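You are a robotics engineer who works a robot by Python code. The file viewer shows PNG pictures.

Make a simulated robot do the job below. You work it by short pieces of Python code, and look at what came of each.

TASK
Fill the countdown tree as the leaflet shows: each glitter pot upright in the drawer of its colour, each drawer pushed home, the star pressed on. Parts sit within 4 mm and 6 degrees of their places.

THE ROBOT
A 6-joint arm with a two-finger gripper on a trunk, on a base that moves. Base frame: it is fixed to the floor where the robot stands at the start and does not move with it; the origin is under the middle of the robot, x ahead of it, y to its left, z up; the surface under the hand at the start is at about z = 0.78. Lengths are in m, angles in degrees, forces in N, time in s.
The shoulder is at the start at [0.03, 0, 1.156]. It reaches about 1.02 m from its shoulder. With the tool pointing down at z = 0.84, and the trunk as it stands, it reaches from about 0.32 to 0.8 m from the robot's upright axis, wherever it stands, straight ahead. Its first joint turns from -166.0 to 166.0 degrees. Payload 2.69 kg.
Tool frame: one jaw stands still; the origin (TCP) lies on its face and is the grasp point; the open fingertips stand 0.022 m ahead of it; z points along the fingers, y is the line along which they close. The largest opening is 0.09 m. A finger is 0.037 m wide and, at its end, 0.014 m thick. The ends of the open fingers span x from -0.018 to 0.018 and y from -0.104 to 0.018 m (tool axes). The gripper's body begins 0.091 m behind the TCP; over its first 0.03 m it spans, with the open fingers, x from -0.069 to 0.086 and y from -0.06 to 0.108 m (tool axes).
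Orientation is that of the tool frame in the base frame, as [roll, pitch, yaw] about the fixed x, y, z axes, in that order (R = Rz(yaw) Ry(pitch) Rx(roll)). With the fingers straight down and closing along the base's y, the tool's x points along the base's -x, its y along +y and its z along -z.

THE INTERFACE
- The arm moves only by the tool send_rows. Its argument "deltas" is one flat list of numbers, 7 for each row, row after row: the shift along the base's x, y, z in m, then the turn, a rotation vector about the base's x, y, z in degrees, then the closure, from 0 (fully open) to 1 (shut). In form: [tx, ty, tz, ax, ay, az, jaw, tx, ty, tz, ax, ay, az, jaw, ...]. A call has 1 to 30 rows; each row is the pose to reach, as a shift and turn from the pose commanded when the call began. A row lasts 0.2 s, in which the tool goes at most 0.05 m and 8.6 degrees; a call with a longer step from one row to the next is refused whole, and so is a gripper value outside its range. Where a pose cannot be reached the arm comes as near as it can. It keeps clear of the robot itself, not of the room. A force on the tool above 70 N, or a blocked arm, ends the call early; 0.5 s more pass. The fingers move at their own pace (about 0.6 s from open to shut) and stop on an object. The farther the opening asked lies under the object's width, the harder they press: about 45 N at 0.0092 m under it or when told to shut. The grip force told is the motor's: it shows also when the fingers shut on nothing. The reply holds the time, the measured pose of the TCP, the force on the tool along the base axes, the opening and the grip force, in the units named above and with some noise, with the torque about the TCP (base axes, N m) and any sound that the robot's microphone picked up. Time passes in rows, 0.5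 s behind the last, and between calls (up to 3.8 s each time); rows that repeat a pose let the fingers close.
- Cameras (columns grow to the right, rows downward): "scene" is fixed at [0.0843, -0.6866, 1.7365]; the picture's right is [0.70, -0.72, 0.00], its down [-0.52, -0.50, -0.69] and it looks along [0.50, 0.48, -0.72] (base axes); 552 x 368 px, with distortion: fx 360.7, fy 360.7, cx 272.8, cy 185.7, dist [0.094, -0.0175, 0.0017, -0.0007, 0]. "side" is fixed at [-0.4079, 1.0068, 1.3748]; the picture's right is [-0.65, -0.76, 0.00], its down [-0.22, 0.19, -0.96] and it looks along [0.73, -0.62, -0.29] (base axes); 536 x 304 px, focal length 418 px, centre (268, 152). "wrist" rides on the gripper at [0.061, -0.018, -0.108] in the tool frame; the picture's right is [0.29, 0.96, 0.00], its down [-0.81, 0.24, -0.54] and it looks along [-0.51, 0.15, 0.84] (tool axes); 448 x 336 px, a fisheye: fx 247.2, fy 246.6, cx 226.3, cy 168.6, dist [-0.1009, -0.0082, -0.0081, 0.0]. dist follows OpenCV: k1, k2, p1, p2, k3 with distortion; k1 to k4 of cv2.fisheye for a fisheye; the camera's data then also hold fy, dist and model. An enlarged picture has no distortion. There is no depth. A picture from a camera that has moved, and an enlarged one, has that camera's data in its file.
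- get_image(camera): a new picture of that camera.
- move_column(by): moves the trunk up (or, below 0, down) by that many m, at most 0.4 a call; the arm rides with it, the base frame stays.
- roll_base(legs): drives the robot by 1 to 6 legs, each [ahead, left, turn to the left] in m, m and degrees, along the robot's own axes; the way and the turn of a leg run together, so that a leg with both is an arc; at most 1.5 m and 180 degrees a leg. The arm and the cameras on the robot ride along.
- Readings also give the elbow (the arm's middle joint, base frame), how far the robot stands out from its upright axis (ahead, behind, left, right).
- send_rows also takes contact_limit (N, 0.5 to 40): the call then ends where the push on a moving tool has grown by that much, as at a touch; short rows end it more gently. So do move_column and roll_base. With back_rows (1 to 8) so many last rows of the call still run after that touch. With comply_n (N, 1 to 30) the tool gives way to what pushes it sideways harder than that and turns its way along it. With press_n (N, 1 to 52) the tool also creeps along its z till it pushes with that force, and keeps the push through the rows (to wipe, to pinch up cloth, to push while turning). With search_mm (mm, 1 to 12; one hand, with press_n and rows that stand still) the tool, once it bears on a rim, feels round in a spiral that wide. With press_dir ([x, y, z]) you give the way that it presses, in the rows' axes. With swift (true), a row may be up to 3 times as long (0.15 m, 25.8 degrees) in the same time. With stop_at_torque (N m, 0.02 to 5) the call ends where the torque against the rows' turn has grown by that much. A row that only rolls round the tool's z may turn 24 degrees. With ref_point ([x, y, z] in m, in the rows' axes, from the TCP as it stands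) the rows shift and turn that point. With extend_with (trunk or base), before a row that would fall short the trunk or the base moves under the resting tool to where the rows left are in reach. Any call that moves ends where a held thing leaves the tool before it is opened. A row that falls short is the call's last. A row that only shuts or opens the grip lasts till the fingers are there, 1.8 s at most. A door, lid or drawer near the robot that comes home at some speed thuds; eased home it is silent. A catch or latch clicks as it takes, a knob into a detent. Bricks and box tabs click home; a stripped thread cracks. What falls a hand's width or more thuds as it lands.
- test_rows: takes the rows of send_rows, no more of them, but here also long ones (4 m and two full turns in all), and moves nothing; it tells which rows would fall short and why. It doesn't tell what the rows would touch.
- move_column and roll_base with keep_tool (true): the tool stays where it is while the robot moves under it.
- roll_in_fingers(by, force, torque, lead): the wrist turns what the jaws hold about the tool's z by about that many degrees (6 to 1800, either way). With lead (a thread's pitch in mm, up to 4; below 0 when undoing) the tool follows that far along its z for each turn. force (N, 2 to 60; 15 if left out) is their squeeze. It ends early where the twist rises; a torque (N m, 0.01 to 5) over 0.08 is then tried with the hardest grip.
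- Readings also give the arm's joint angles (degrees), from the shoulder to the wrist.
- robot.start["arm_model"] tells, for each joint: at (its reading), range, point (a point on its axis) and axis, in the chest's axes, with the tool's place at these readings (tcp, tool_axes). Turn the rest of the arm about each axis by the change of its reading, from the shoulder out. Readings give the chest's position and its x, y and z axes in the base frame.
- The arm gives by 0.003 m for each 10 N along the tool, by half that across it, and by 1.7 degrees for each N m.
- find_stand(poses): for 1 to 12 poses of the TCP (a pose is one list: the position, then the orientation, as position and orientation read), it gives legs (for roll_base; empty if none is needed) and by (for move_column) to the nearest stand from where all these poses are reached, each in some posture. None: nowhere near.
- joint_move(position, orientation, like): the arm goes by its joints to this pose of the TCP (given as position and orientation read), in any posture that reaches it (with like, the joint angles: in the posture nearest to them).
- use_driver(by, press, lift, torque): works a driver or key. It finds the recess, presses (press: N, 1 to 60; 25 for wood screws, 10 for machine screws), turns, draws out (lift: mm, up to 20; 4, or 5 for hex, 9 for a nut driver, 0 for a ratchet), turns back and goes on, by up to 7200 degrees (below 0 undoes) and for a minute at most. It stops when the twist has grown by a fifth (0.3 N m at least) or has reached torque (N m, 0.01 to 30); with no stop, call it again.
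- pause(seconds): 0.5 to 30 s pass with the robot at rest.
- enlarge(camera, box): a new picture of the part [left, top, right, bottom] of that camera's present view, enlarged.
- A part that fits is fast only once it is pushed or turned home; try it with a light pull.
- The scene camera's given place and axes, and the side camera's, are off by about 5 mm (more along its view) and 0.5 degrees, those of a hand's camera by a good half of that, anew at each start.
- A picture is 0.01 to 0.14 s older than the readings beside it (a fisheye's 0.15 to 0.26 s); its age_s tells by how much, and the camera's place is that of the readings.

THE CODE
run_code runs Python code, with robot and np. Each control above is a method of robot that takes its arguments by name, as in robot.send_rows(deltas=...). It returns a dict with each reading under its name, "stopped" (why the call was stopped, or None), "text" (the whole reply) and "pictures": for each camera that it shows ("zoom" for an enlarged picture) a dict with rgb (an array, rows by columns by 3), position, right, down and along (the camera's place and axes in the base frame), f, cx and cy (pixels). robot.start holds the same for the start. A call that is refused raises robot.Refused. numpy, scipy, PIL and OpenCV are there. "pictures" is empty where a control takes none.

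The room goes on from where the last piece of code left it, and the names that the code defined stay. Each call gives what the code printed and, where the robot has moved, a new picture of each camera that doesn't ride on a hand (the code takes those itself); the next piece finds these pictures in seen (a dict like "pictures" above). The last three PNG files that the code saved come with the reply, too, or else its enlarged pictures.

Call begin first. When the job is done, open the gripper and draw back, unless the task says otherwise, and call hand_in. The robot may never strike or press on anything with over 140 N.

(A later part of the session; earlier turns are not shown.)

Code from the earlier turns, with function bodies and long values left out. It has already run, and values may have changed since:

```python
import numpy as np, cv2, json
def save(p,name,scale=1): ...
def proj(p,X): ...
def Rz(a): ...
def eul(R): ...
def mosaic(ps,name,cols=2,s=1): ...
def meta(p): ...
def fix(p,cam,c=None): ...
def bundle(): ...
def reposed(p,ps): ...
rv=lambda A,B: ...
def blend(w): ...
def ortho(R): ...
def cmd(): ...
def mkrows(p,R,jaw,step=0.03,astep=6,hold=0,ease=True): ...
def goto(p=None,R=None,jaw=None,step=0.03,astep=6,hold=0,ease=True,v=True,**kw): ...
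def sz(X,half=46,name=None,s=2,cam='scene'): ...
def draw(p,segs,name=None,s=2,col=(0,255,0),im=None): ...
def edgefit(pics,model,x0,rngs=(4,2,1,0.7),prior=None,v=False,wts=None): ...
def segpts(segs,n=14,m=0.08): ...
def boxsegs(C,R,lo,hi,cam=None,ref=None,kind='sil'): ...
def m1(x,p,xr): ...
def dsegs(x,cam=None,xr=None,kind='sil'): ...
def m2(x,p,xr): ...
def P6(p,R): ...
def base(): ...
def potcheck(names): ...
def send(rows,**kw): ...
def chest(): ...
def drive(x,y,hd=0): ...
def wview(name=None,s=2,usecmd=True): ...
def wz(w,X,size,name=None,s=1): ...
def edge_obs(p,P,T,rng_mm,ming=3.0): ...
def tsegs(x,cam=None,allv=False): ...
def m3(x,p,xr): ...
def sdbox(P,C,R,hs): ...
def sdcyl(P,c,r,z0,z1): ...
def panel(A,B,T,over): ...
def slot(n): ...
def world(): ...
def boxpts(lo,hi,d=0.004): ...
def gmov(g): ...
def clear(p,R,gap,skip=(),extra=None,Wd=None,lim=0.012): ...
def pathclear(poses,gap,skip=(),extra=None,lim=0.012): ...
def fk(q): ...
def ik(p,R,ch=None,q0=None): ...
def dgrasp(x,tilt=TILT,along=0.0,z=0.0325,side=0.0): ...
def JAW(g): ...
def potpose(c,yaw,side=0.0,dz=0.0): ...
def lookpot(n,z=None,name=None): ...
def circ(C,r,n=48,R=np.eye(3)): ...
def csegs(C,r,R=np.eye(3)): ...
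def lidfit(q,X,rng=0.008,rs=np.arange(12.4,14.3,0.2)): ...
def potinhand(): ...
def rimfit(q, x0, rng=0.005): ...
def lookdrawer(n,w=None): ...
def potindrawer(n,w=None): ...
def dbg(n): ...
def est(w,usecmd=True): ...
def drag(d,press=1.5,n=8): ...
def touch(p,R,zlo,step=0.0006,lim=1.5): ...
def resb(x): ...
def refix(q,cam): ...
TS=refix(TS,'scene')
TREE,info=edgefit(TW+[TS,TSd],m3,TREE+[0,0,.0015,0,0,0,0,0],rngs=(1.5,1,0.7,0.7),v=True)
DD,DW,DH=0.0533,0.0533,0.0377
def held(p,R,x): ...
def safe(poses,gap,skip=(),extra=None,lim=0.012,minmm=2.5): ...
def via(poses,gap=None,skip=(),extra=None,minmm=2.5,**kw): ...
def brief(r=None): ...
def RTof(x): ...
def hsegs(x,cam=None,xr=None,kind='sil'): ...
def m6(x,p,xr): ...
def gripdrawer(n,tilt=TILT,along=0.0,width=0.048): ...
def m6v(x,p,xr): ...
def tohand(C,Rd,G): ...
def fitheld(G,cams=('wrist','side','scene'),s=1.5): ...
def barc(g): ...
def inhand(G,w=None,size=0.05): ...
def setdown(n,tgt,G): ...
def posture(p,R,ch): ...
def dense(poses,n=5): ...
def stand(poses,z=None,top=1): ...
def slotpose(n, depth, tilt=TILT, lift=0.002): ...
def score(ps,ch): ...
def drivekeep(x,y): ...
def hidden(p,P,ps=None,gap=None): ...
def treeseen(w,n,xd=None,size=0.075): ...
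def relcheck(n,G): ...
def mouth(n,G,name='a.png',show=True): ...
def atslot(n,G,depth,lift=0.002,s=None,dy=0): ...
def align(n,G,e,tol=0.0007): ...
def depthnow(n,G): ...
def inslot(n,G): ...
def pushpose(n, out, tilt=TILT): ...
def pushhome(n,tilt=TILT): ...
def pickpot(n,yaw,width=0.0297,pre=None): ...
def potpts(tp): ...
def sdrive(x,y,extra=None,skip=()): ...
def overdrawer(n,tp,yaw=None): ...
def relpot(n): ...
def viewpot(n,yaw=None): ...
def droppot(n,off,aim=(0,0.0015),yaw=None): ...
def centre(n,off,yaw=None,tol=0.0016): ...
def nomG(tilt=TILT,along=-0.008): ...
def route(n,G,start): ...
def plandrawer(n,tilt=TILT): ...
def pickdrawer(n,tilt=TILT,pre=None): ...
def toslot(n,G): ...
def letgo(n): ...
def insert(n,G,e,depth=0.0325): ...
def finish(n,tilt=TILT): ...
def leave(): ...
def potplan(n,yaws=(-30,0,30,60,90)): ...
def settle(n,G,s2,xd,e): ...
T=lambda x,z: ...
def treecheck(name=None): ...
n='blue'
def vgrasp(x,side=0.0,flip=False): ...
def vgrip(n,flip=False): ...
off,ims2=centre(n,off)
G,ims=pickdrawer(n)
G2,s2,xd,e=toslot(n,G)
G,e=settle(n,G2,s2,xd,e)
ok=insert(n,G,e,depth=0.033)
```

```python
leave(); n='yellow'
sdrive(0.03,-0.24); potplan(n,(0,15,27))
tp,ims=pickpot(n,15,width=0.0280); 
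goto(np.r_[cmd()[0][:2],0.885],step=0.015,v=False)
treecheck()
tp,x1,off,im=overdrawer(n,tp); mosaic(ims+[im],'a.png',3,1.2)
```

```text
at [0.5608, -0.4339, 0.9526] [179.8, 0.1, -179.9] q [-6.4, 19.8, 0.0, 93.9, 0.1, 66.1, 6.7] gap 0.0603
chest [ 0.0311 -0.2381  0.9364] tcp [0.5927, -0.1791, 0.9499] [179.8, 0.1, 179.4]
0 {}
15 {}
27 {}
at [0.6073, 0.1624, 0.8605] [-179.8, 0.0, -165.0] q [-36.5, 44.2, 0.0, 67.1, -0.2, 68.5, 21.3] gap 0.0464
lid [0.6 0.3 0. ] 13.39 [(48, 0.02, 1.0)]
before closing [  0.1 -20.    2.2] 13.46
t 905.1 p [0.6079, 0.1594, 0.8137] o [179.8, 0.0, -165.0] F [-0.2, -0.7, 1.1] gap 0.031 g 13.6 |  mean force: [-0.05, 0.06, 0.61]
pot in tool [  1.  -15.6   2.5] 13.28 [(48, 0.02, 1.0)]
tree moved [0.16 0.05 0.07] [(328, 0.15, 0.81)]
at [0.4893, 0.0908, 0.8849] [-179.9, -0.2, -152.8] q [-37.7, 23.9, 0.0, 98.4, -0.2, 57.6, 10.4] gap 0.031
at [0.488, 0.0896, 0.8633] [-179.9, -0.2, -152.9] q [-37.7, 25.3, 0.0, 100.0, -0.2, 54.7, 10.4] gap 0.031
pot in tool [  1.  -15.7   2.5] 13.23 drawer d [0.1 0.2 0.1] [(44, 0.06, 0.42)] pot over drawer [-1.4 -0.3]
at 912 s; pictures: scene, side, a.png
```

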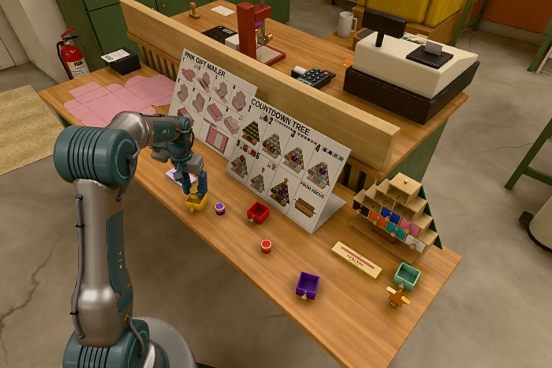

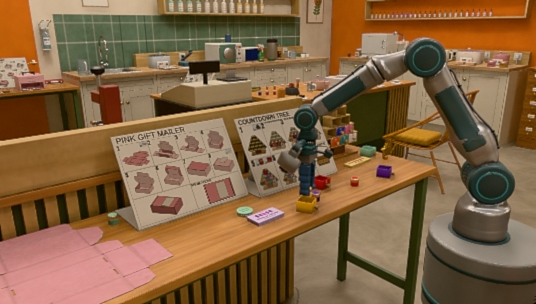

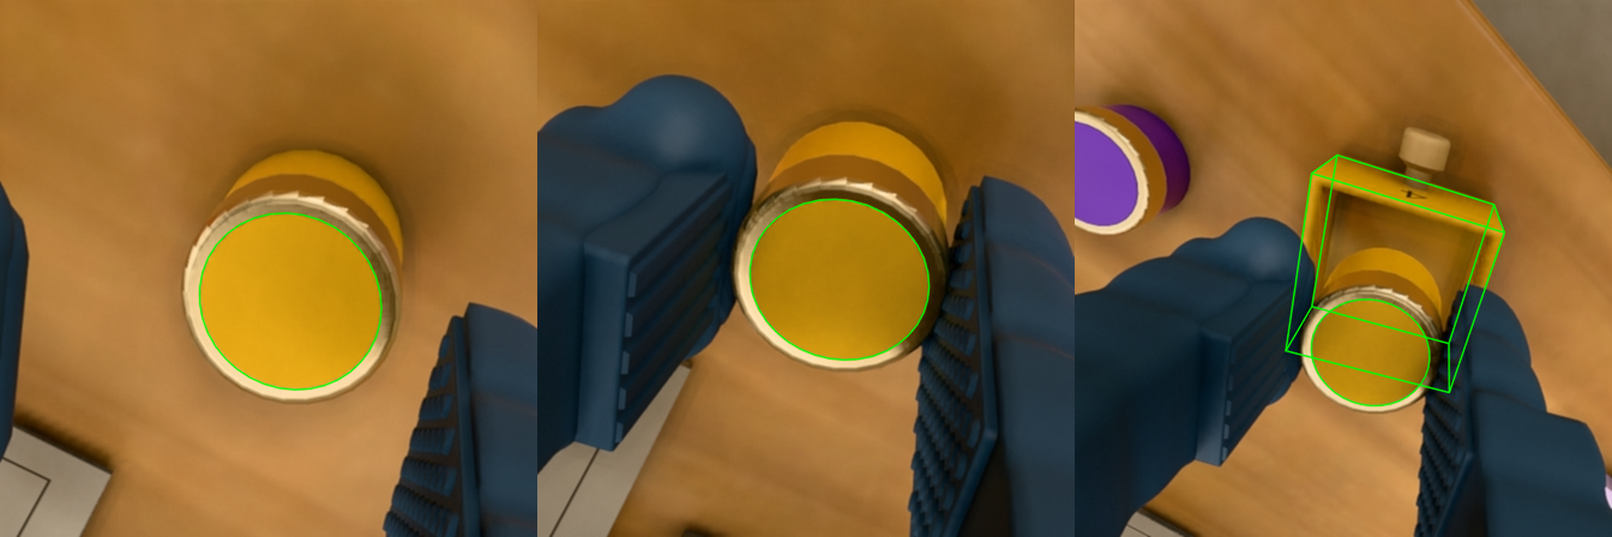

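```python
off,ims=droppot(n,off,aim=(0,0.0015))
off,ims2=centre(n,off); mosaic(ims+ims2,'a.png',3,1.2)
st=plandrawer(n,32)
```

```text
pot in tool [  1.  -15.7   2.5] 13.23 drawer d [ 0.7 -0.3  0.1] [(43, 0.06, 0.46)] pot over drawer [1.4 1.6]
pot in tool [  1.  -15.7   2.5] 13.23 drawer d [-0.  -0.3  0.4] [(42, 0.07, 0.42)] pot over drawer [0.7 1.2]
t 917.2 p [0.4895, 0.0912, 0.841] o [-179.8, -0.3, -152.9] F [0.1, 0.0, 0.3] gap 0.0372 g 0.0 |  mean force: [-0.16, 0.27, -0.13]
at [0.513, 0.107, 0.8864] [-179.9, 0.1, -152.3] q [-37.5, 27.3, 0.0, 92.6, -0.1, 59.7, 9.7] gap 0.0605
yellow drawer [ 0.4958  0.0762 27.0997] [ 0.4  0.6 -0.4] [(83, 0.09, 0.67)] pot offset mm [5.4 3.4] 13.53 [(48, 0.02, 1.0)]
moved in the fall [4.7 2.2]
at [0.4987, 0.0782, 0.867] [-179.9, -0.1, -152.8] q [-35.8, 25.1, 0.0, 99.7, -0.1, 55.1, 8.5] gap 0.0081
t 926.3 p [0.5001, 0.0744, 0.8359] o [-179.9, -0.1, -152.7] F [-0.7, 0.3, 1.0] gap 0.0081 g 0.1 | stopped in row 15: the force on the tool changed by as much as was ask
note: read-cmd [-2.7  2.9  0.3]
t 928.5 p [0.494, 0.0715, 0.8362] o [-179.9, 0.0, -152.8] F [0.1, -0.1, 0.8] gap 0.0081 g 0.1 | 
at [0.5149, 0.1053, 0.8827] [179.7, 0.4, -152.9] q [-37.2, 27.6, 0.0, 92.7, 0.3, 59.2, 9.7] gap 0.0605
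yellow drawer [ 0.4951  0.0756 27.0634] [-0.7 -0.6 -0. ] [(54, 0.11, 0.61)] pot offset mm [0.1 0.9] 13.49 [(48, 0.03, 1.0)]
grasp clear {} route {'held:tree': 12.0} end {'fix:tree': 3.1, 'mov:k_blue': 5.8, 'mov:tree': 5.2} push {}
here 10.6 best [[0.0, -0.44, 27.6, 67.0, 104.0, 28.0], [0.04, -0.48, 26.7, 75.0, 107.0, 30.0]]
at 934 s; pictures: scene, side, a.png
```

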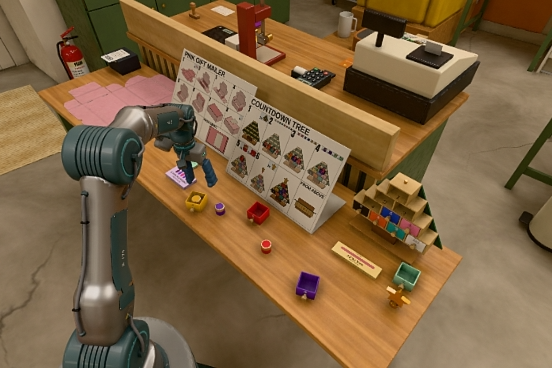

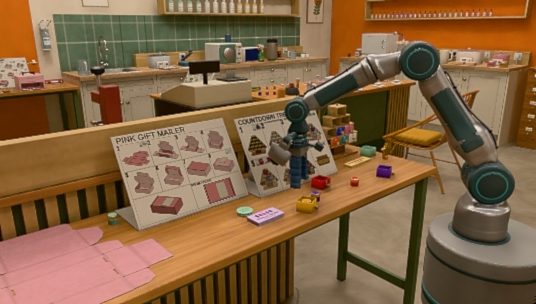

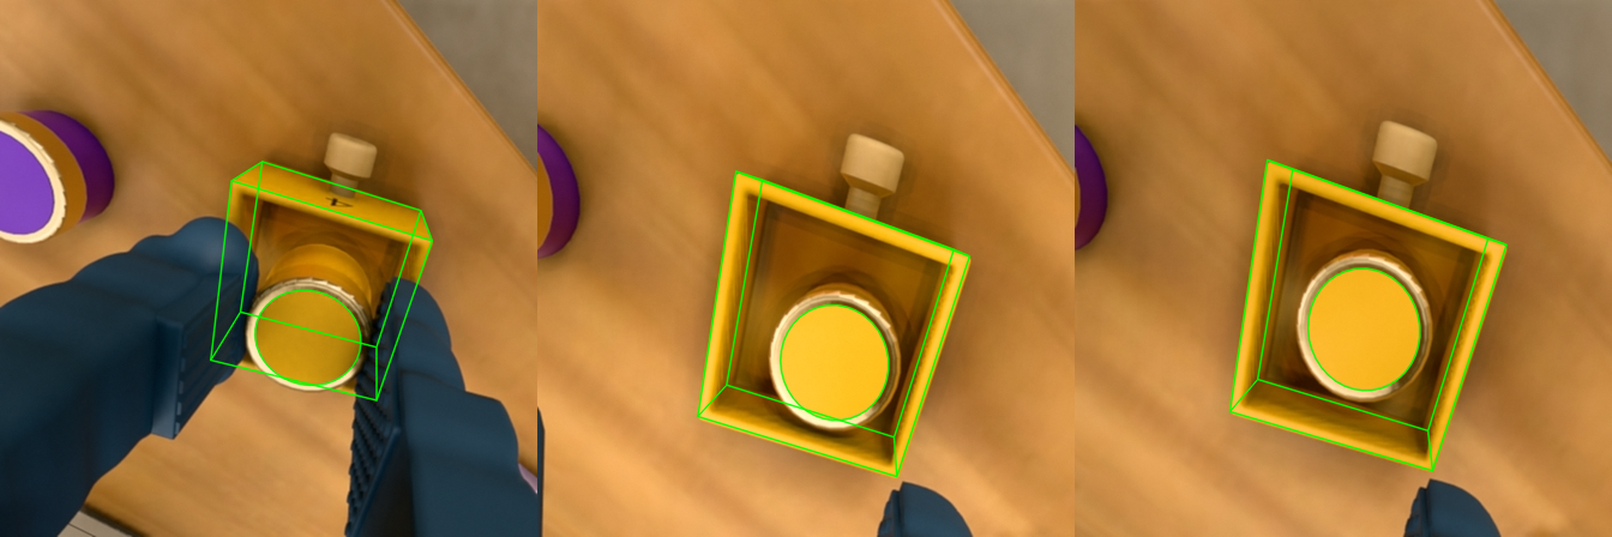

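```python
goto(np.r_[cmd()[0][:2],0.93],v=False)
sdrive(0.01,-0.44)
G,ims=pickdrawer(n,32); mosaic(ims,'b.png',2,1.5)
G2,s2,xd,e=toslot(n,G)
G,e=settle(n,G2,s2,xd,e)
print(clear(*atslot(n,G,0.0325),0.06,lim=0.02))
```

```text
chest [ 0.0105 -0.4379  0.9365] tcp [0.491, -0.0921, 0.9315] [179.7, 0.3, -152.6]
at [0.4535, 0.0857, 0.854] [-180.0, 31.7, -152.8] q [-56.9, 30.4, 0.0, 98.9, -35.9, 26.8, 58.9] gap 0.0643
yellow drawer [ 0.4928  0.0746 27.0726] [-2.3 -1.1  0. ] [(70, 0.08, 0.61)] pot offset mm [1.2 1.1] 13.37 [(43, 0.03, 0.9)]
clear {'fix:d_yellow': 4.7}
at [0.448, 0.0846, 0.845] [180.0, 32.1, -153.0] q [-57.3, 30.9, 0.0, 100.6, -39.5, 25.0, 63.2] gap 0.0643
t 947.7 p [0.4489, 0.0829, 0.8122] o [180.0, 31.9, -152.9] F [0.2, 0.2, 0.0] gap 0.0532 g 22.1 |  mean force: [-0.02, 0.17, 0.14]
in hand: shift [-0.9  0.4  0.6] rpy [-0.  -1.5 27.5] bottom [0.4911 0.075  0.7925] [(72, 0.07, 0.57)]
clear {'held:tree': 12.0}
at [0.7368, -0.3707, 0.9182] [180.0, 30.4, 179.3] q [-6.7, 28.9, 0.0, 90.0, -7.2, 30.8, 12.4] gap 0.0532
in hand: shift [1.4 0.3 0.1] rpy [-0.3 -2.  -2.6] bottom [ 0.7786 -0.3982  0.887 ] [(77, 0.11, 0.47)]
slot seen [ 0.  -0.8  0.1] (115, 0.06) back-bottom rel. slot [-1.7 -0.5  3.4] front [-54.9   1.9   1.5]
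in hand: shift [-0.  -0.3 -0. ] rpy [-0.9 -0.8 -1.3] bottom [ 0.7781 -0.3991  0.8868] [(83, 0.08, 0.64)]
slot seen [ 0.  -0.6 -0.6] (114, 0.07) back-bottom rel. slot [-2.2 -1.   3.4] front [-55.5   0.2   2.6]
in hand: shift [-0.2 -0.   0.4] rpy [-0.1  1.3 -0.2] bottom [ 0.7773 -0.3984  0.8869] [(84, 0.1, 0.65)]
slot seen [ 0.   0.  -1.4] (119, 0.09) back-bottom rel. slot [-3.  -0.4  3.2] front [-56.3  -0.2   4.4]
in hand: shift [0.8 0.2 0.5] rpy [0.7 1.  1. ] bottom [ 0.7784 -0.3993  0.8862] [(83, 0.08, 0.6)]
slot seen [ 0. -1. -1.] (113, 0.08) back-bottom rel. slot [-1.9  0.2  2.3] front [-55.1  -0.7   3.3]
{'fix:tree': 4.7, 'mov:k_blue': 3.7, 'mov:tree': 4.1, 'body:leaflet': 18.7}
at 968 s; pictures: scene, side, b.png, a.png
```

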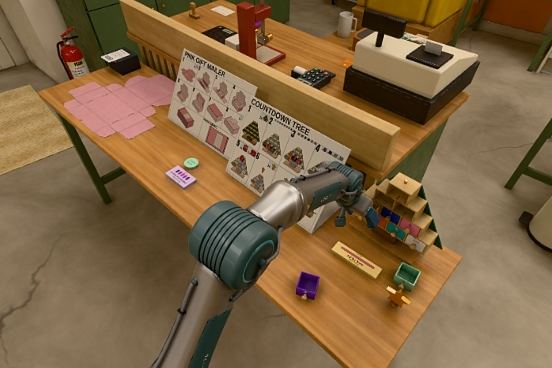

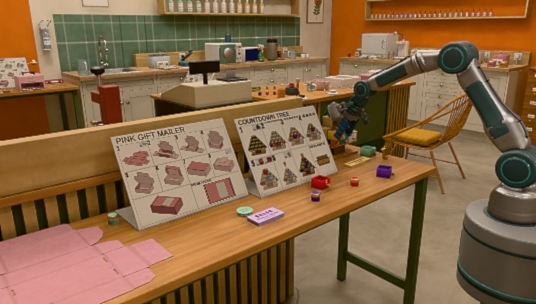

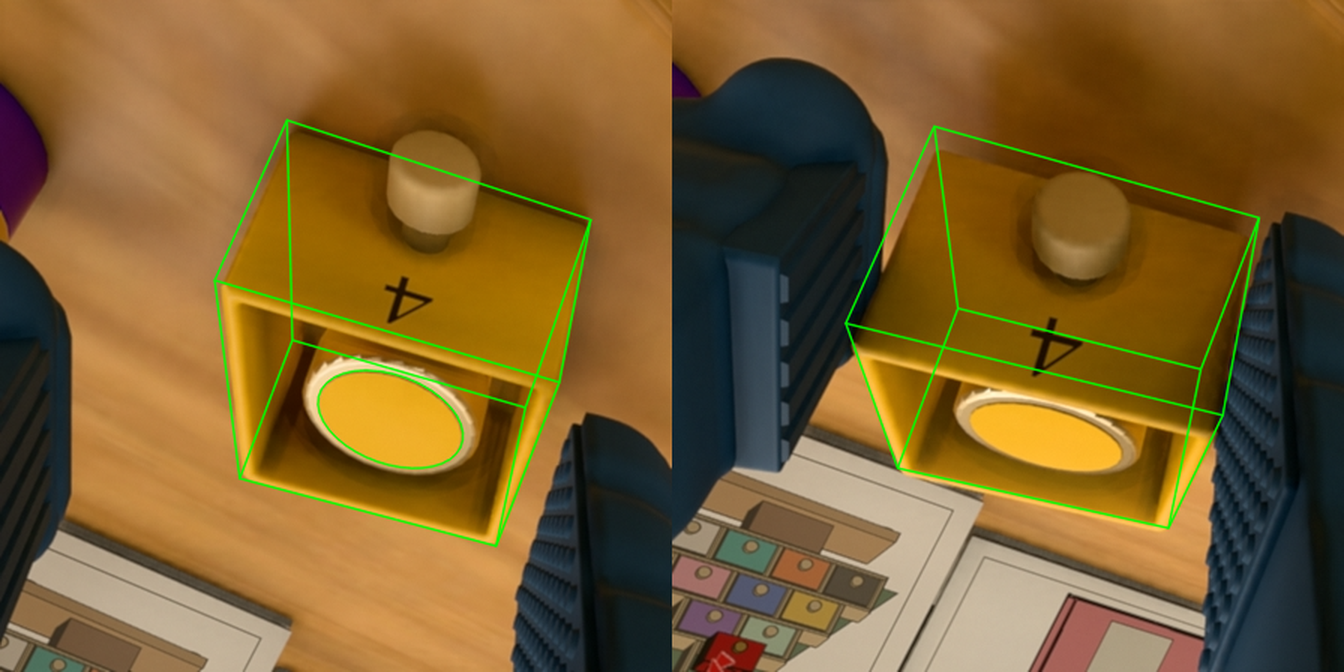

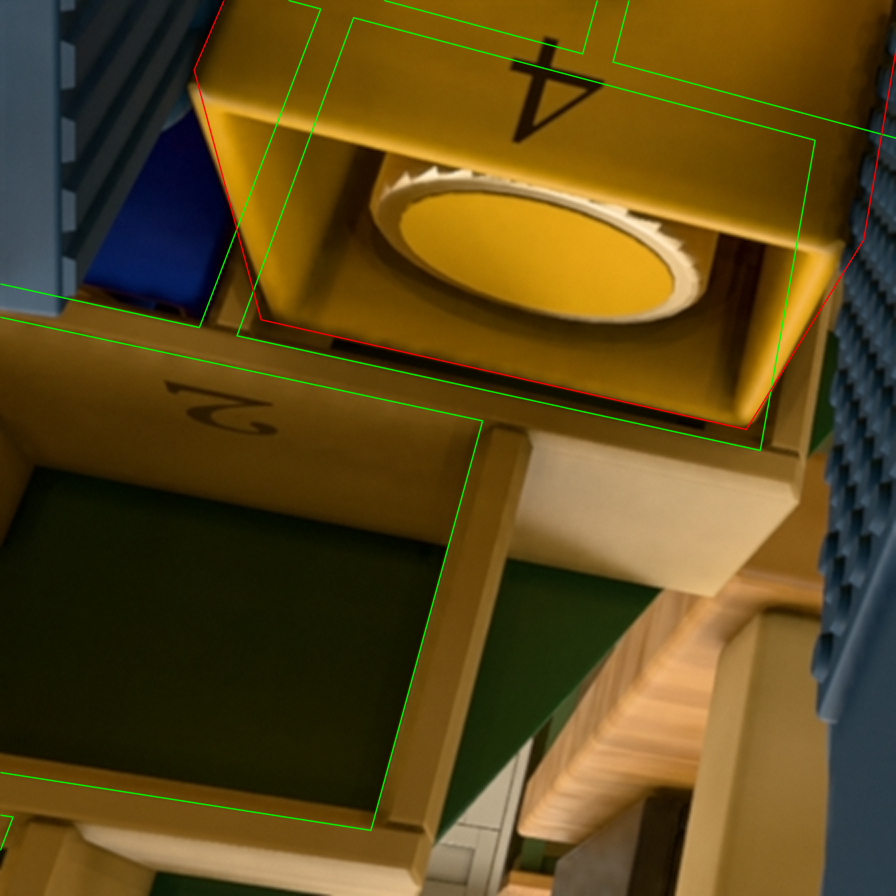

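```python
brief()
goto(cmd()[0]+[-0.012,0,0],step=0.003,hold=2)
def inhand_ms(tilt,w=None,size=0.05):
    w=w or wview(); P_,R_=w['ps']; G0=nomG(tilt); q=wz(w,P_+R_@G0[0]+[0,0,.02],size); q['held']=True; out=[]
    for da in (-0.002,0,0.002,0.004,0.006):
        for dz in (-0.002,0,0.002):
            Rd=R_@G0[1]; x0=np.r_[P_+R_@G0[0]+Rd@[da,0.0005,dz],eul(Rd)]
            x,info=edgefit([q],m6,x0,rngs=(1.2,0.7),prior=[.0015]*3+[0.7]*3)
            P,T=m6(x,q,x); uv=proj(q,P); t=proj(q,P+T*1e-4)-uv; t/=np.linalg.norm(t,axis=1)[:,None]; nn=np.c_[-t[:,1],t[:,0]]
            f=lambda U:cv2.remap(q['_f'],U[:,:1].astype(np.float32),U[:,1:].astype(np.float32),cv2.INTER_LINEAR)[:,0]
            sc=np.minimum(np.linalg.norm(f(uv+1.5*nn)-f(uv-1.5*nn),axis=1),25).mean()
            out.append((sc,x,info))
    out.sort(key=lambda o:-o[0])
    for sc,x,info in out[:5]:
        Gx=(R_.T@(x[:3]-P_),R_.T@RTof(x)); print(round(sc,1),(G0[1].T@(Gx[0]-G0[0])*1000).round(1),eul(G0[1].T@Gx[1]).round(1),'world rpy',x[3:].round(1),info)
    x=out[0][1]; return (R_.T@(x[:3]-P_),R_.T@RTof(x)),q,x
Gm,q,xd=inhand_ms(32)
draw(q,hsegs(xd,q['position'],xd,'vis'),'a.png',2); save(q,'b.png',2)
a=sz(xd[:3]+[0,0,0.02],45,cam='side'); draw(a,hsegs(xd,a['position'],xd,'vis'),'c.png');
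```

```text
t 968.4 p [0.7431, -0.3755, 0.9191] o [178.7, 29.4, -177.8] F [-3.6, -1.1, 3.3] gap 0.0532 g 21.6 |  mean force: [-4.0, 0.72, 4.12]
t 970.5 p [0.731, -0.375, 0.9187] o [178.2, 29.2, -177.7] F [0.0, 0.2, 0.0] gap 0.0532 g 21.5 |  mean force: [-0.17, -0.07, -0.28]
24.0 [3.5 0.1 1.5] [-0.1 -1.2  0. ] world rpy [1.4 1.6 3.2] [(89, 0.04, 0.74)]
24.0 [3.5 0.1 1.5] [-0.1 -1.2  0. ] world rpy [1.4 1.6 3.2] [(88, 0.03, 0.73)]
24.0 [3.6 0.1 1.5] [-0.1 -1.3  0.1] world rpy [1.4 1.6 3.2] [(88, 0.03, 0.73)]
23.9 [2.6 0.3 1.3] [0.1 0.8 0.2] world rpy [1.7 3.6 3.4] [(83, 0.05, 0.67)]
22.1 [5.  0.1 0.9] [-0.5 -2.3 -0.7] world rpy [1.  0.6 2.4] [(68, 0.04, 0.55)]
at 971 s; pictures: scene, side, a.png, b.png, c.png
```

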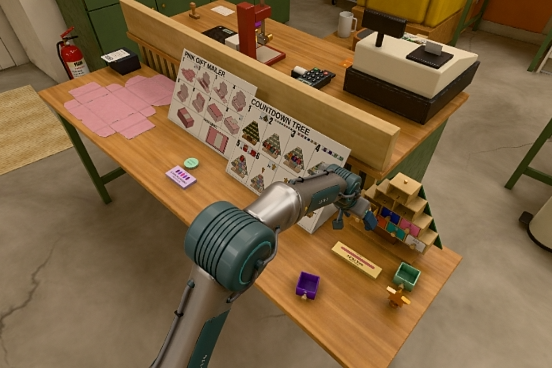

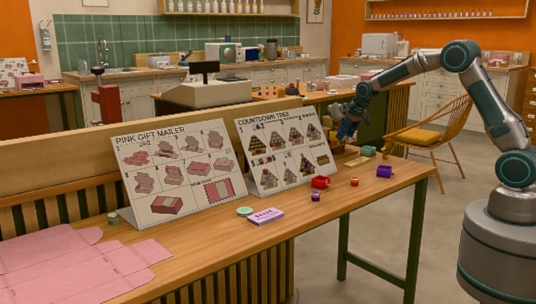

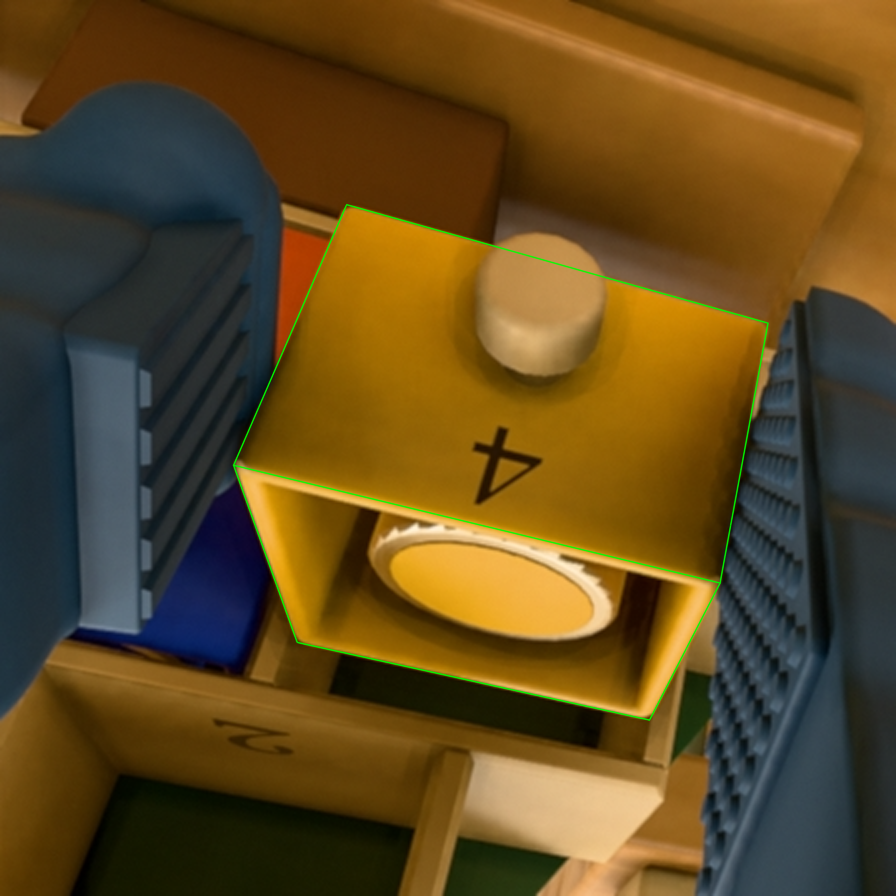

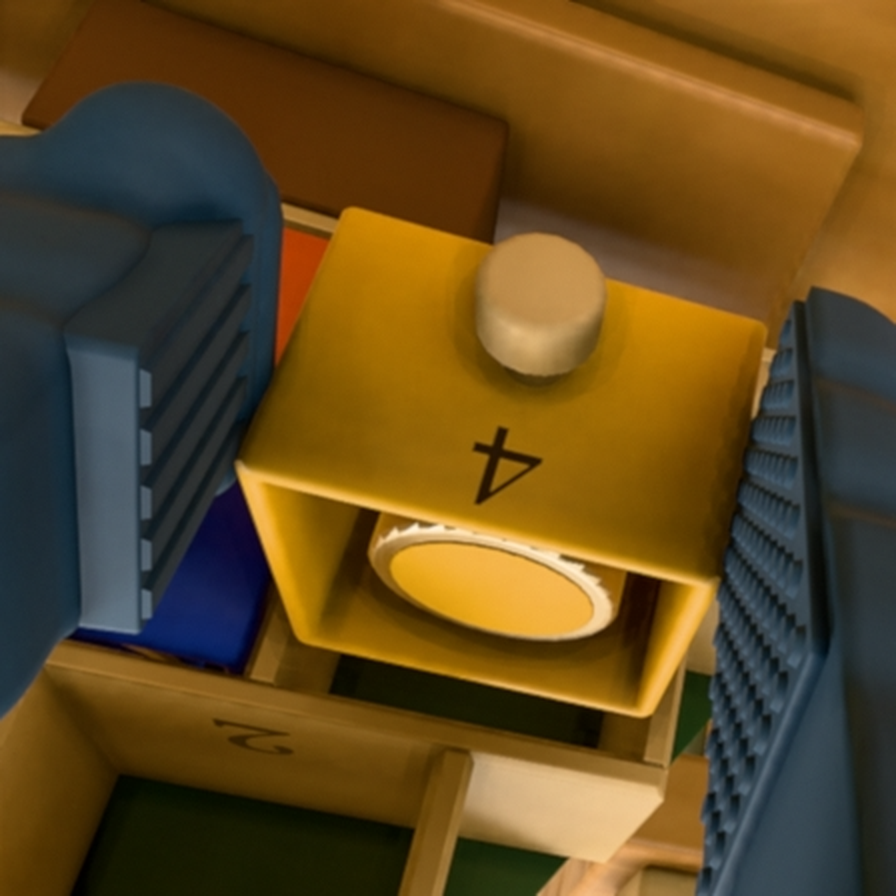

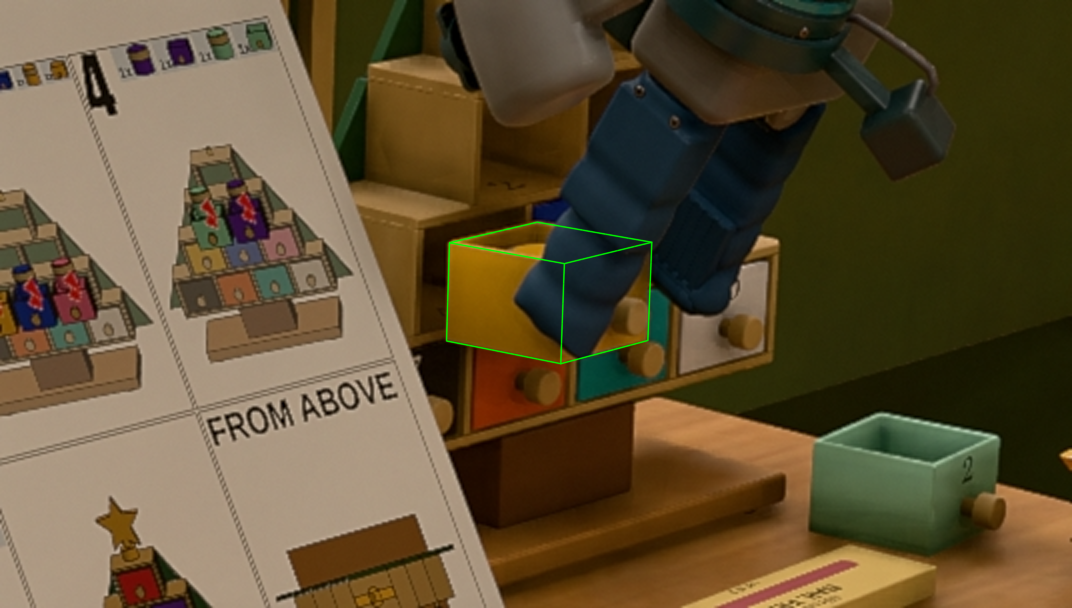

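```python
G=Gm
goto(*atslot(n,G,-0.014),step=0.002,astep=1,hold=2,contact_limit=2.5)
G,q,xd=inhand_ms(32)
treecheck('b.png')
a=sz([0.82,-0.46,0.92],66); d=np.abs(a['rgb'].astype(int)-TS['rgb'].astype(int)).max(2).astype(np.uint8); save({'rgb':np.dstack([np.clip(d*3.,0,255).astype(np.uint8)]*3)},'c.png',2)
```

```text
t 972.3 p [0.728, -0.3717, 0.919] o [179.8, 30.7, -180.0] F [-0.8, -0.7, 0.0] gap 0.0532 g 22.2 |  mean force: [-0.4, 0.0, -0.06]
24.0 [2.6 0.3 1.3] [0.2 0.7 0.3] world rpy [0.4 2.  0.3] [(81, 0.05, 0.66)]
24.0 [3.4 0.1 1.6] [-0.1 -1.2 -0. ] world rpy [0.1 0.1 0. ] [(88, 0.02, 0.73)]
24.0 [3.4 0.1 1.6] [-0.1 -1.2 -0. ] world rpy [0.1 0.1 0. ] [(88, 0.03, 0.73)]
24.0 [3.4 0.1 1.6] [-0.1 -1.2 -0. ] world rpy [0.1 0.1 0. ] [(88, 0.02, 0.73)]
21.0 [ 7.9  0.8 -0.5] [ 0.5 -4.4  0.9] world rpy [ 0.7 -3.2  1. ] [(72, 0.09, 0.5)]
tree moved [0.11 0.03 0.21] [(290, 0.18, 0.65)]
at 972 s; pictures: scene, side, b.png, c.png
```

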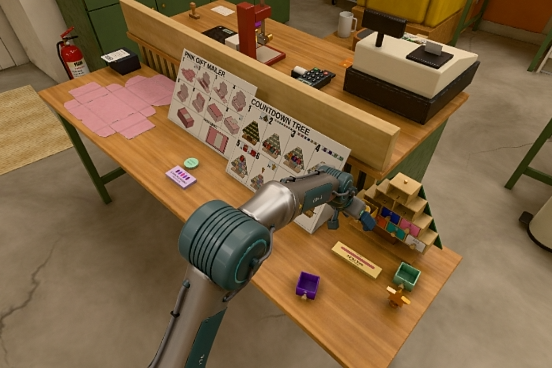

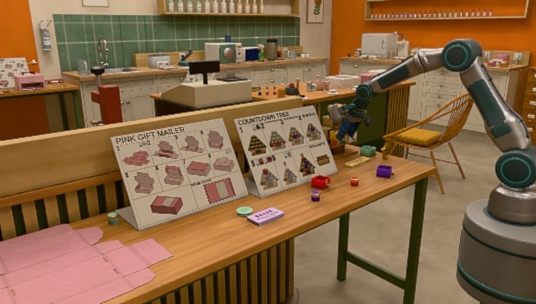

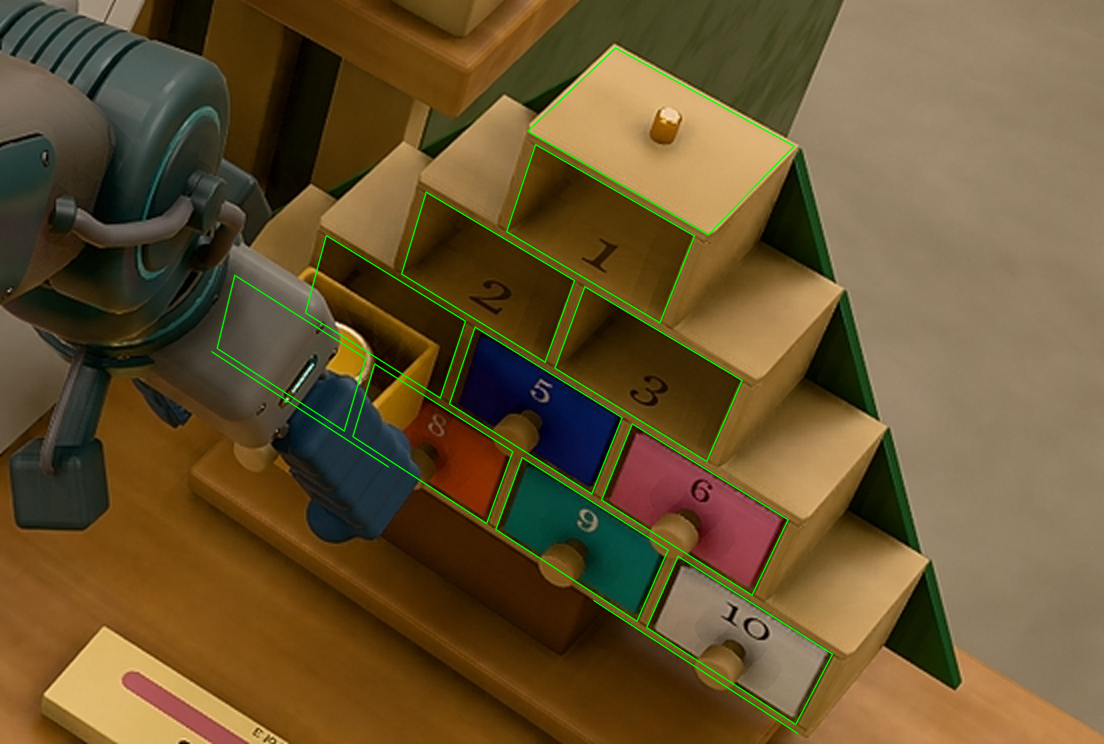

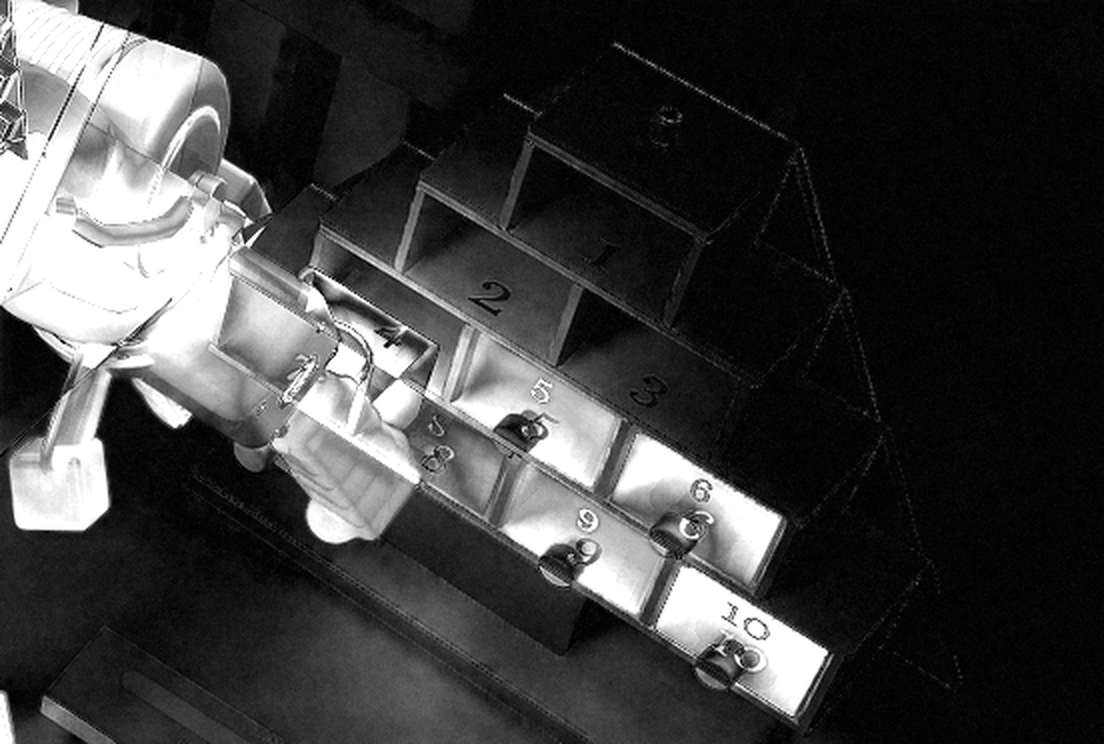

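```python
G=Gm
def inhand(G,w=None,size=0.05,rngs=(1.3,0.7)):
    w=w or wview(); P_,R_=w['ps']; C=P_+R_@G[0]; Rd=R_@G[1]; q=wz(w,C+[0,0,.02],size); q['held']=True
    x0=np.r_[C,eul(Rd)]; best=None
    for rg,d,dp in [(rngs,(0,0,0),0),((2.5,1.2,0.7),(0,0,0),0),(rngs,(.002,0,0),0),(rngs,(-.002,0,0),0),(rngs,(0,0,.002),0),(rngs,(0,0,-.0015),2),(rngs,(.003,0,.0015),0)]:
        x,info=edgefit([q],m6,x0+np.r_[Rd@d,0,dp,0],rngs=rg,prior=[.0015]*3+[1.5]*3)
        if best is None or info[0][2]>best[1][0][2]+0.015: best=(x,info)
        if best[1][0][2]>=0.70: break
    x,info=best
    print('in hand: shift',(Rz(-x[5])@(x[:3]-x0[:3])*1000).round(1),'rpy',x[3:].round(1),'bottom',x[:3].round(4),info)
    return (R_.T@(x[:3]-P_),R_.T@RTof(x)),draw(q,hsegs(x),s=1),x
def settle(n,G,s2,xd,e):
    for it in range(3):
        bad=np.abs(xd[3:]-[0,0,TREE[3]]).max()>0.9
        d=np.array([min(0,-0.003-e[0]),-e[1],0.002-e[2]])
        if not bad and np.abs(d[1:]).max()<0.0009: break
        assert np.abs(d).max()<0.005 and np.abs(xd[3:]).max()<7
        p,R=cmd(); B=p+R@(G[0]+G[1]@[DD/2,0,0])
        dR=Rz(TREE[3])@RTof(xd).T if bad else np.eye(3)
        r=goto(B+d*0.85+dR@(p-B),dR@R,step=0.001,astep=0.7,hold=2,v=False,contact_limit=2.5)
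        if r['stopped']: raise RuntimeError('touch while lining up')
        G,s2,xd,e=mouth(n,G)
    return G,e
goto(*atslot(n,G,-0.0035),step=0.002,hold=2,contact_limit=2.5)
G2,s2,xd,e=mouth(n,G)
G,e=settle(n,G2,s2,xd,e)
print(clear(*atslot(n,G,0.034),0.06,lim=0.02))
```

```text
t 974.7 p [0.7383, -0.3718, 0.9196] o [179.8, 30.7, 179.5] F [-0.1, 0.2, -1.0] gap 0.0532 g 22.2 |  mean force: [0.32, 0.09, -0.38]
in hand: shift [-0.1  0.   0. ] rpy [ 0.   0.2 -0.3] bottom [ 0.776  -0.3984  0.8871] [(88, 0.03, 0.73)]
slot seen [ 0.  -0.7 -0.7] (109, 0.05) back-bottom rel. slot [-4.2  0.3  3.3] front [-57.5   0.5   3.5]
in hand: shift [0. 0. 0.] rpy [ 0.1  0.2 -0.3] bottom [ 0.7766 -0.3985  0.8863] [(89, 0.03, 0.74)]
slot seen [ 0.  -0.8 -0.2] (96, 0.06) back-bottom rel. slot [-3.7  0.3  1.9] front [-57.    0.5   2.1]
{'fix:tree': 5.1, 'mov:k_blue': 5.7, 'mov:tree': 6.9, 'body:leaflet': 16.5}
at 976 s; pictures: scene, side, a.png
```

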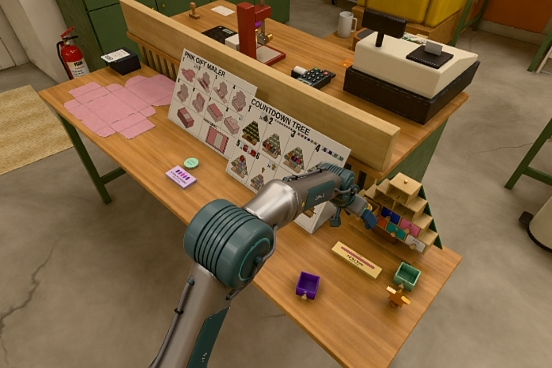

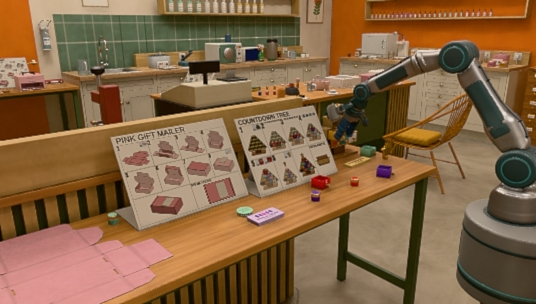

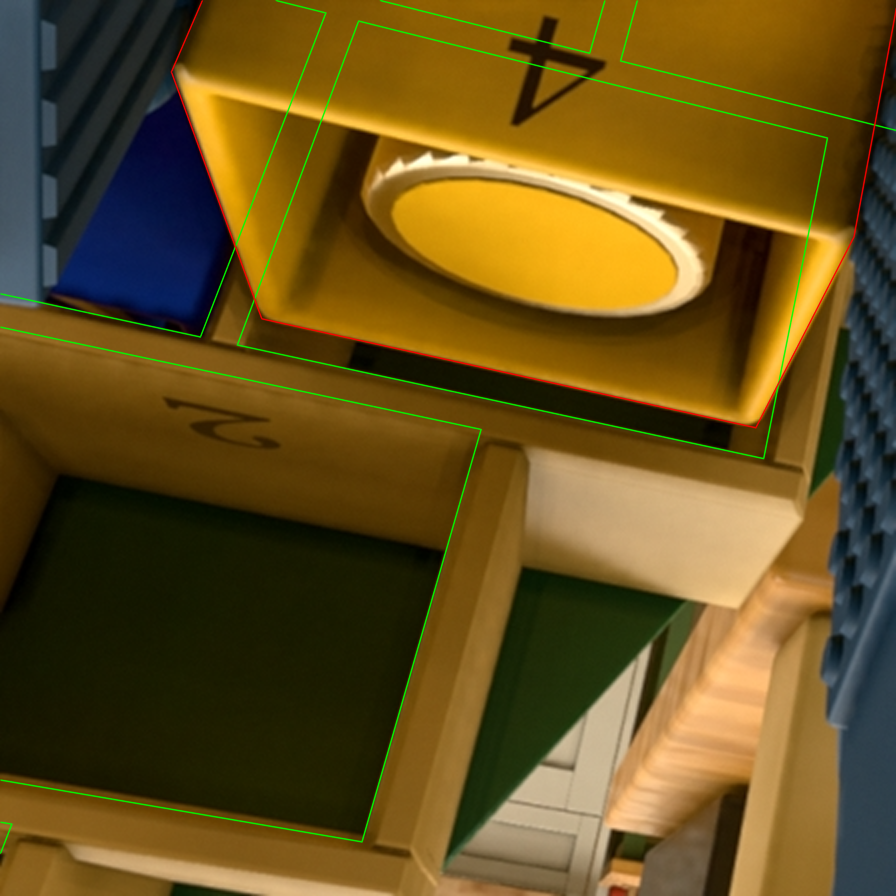

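```python
def potheld(G):
    w=wview(); G2,im,xd=inhand(G,w); Rd=RTof(xd); X=xd[:3]+Rd@[0,0,0.0333]; q=wz(w,X,0.035); q['nomask']=True
    C,rr,info=lidfit(q,X,0.006); off=Rd.T@(C-X); print('pot in held drawer',(off[:2]*1000).round(1),round(rr*1000,2),info); return off[:2]
off=potheld(G)
if np.linalg.norm(off)<0.003:
    ok=insert(n,G,e,depth=0.034); print(ok)
    if ok: finish(n,32)
```

```text
in hand: shift [-0.  0.  0.] rpy [ 0.1  0.2 -0.3] bottom [ 0.7766 -0.3985  0.8863] [(89, 0.03, 0.74)]
pot in held drawer [1.8 0.7] 13.57 [(47, 0.09, 0.94)]
t 977.9 p [0.7428, -0.3725, 0.9163] o [179.8, 30.7, 179.7] F [-0.4, 0.9, 0.3] gap 0.0532 g 22.2 | stopped in row 7: the force on the tool changed by as much as was aske
stopped at the mouth
False
at 978 s; pictures: scene, side, 1112_zoom.png, 1113_zoom.png
```

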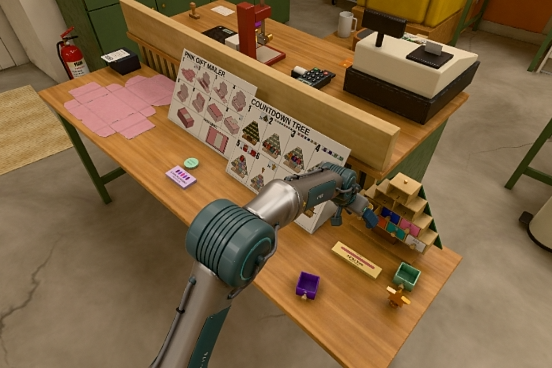

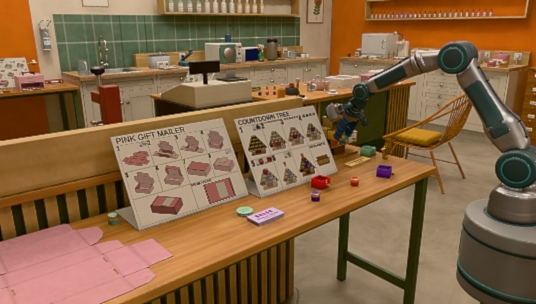

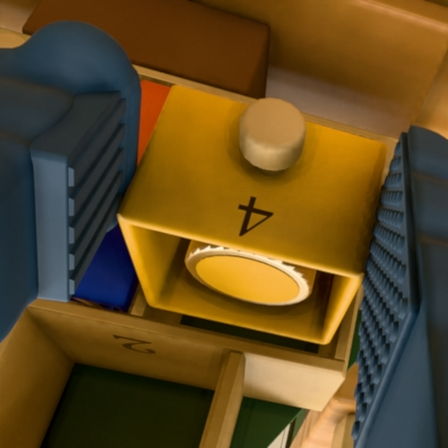

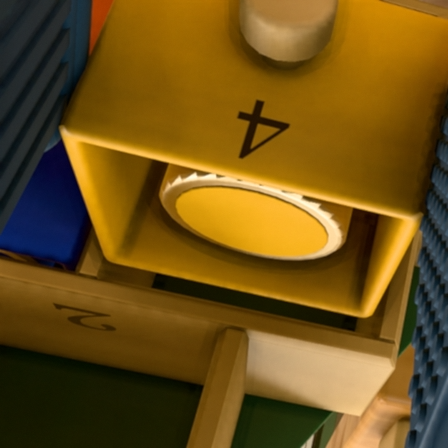

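```python
G2,s2,xd,e=mouth(n,G)
goto(cmd()[0]+[-0.003,0,0.0015],step=0.001,hold=2)
G2,s2,xd,e=mouth(n,G,'b.png')
```

```text
in hand: shift [-0.1 -0.  -0. ] rpy [ 0.   0.3 -0.2] bottom [ 0.7799 -0.3988  0.8845] [(88, 0.04, 0.73)]
slot seen [ 0.  -0.9 -1.4] (120, 0.1) back-bottom rel. slot [-0.3  0.1  1.4] front [-53.6   0.3   1.7]
t 979.8 p [0.7399, -0.372, 0.9191] o [179.8, 30.7, 179.5] F [0.0, -0.9, 0.1] gap 0.0532 g 21.9 |  mean force: [-0.02, 0.27, -0.64]
in hand: shift [-0.1  0.  -0. ] rpy [ 0.   0.2 -0.3] bottom [ 0.7771 -0.3987  0.887 ] [(88, 0.04, 0.73)]
slot seen [ 0.  -0.7 -0.7] (109, 0.06) back-bottom rel. slot [-3.2  0.   3.2] front [-56.5   0.3   3.4]
at 980 s; pictures: scene, side, a.png, b.png
```

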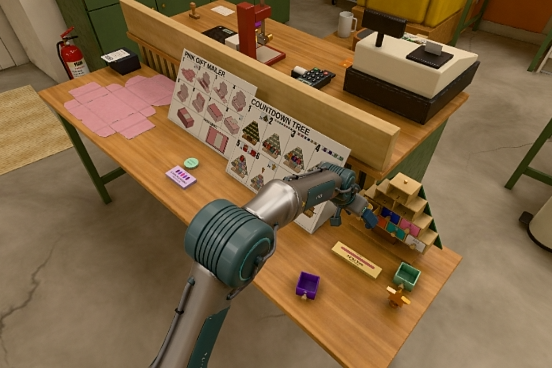

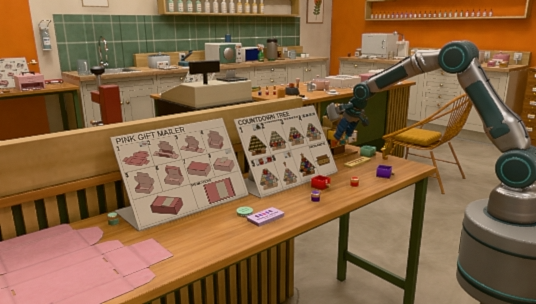

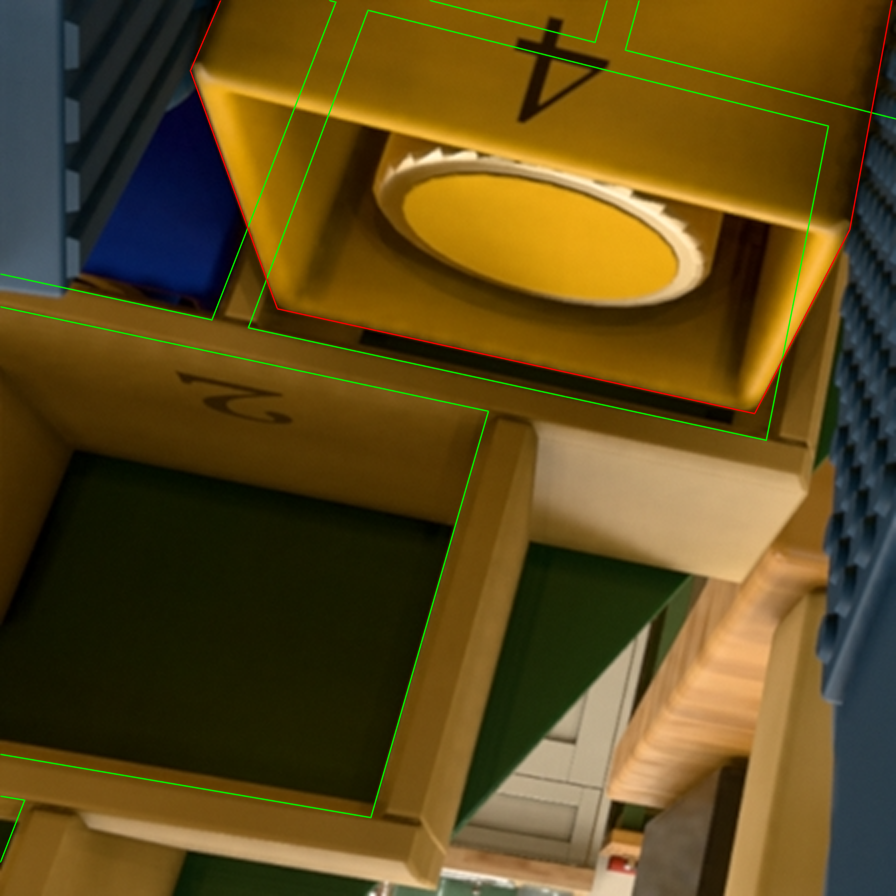

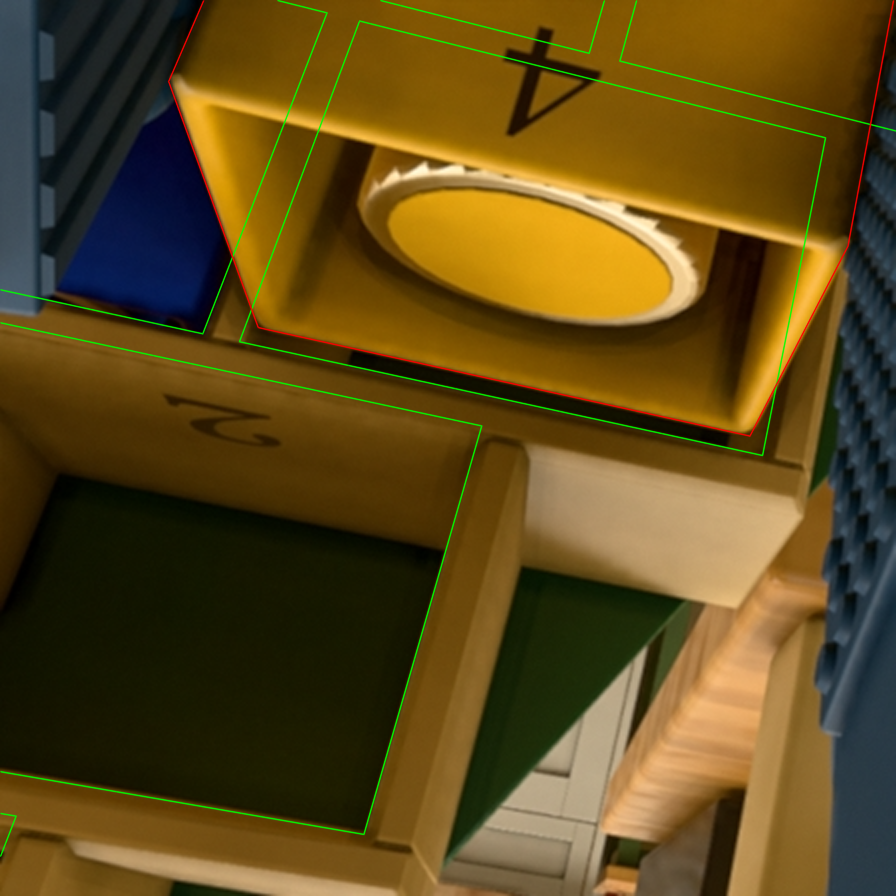

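```python
ok=insert(n,G,np.array([e[0],e[1],0.0022]),depth=0.034); print(ok)
if ok: finish(n,32)
```

```text
t 982.1 p [0.7449, -0.3727, 0.9172] o [179.8, 30.7, 179.6] F [-0.2, 1.7, -1.1] gap 0.0532 g 22.0 | stopped in row 9: the force on the tool changed by as much as was aske
stopped at the mouth
False
at 982 s; pictures: scene, side
```

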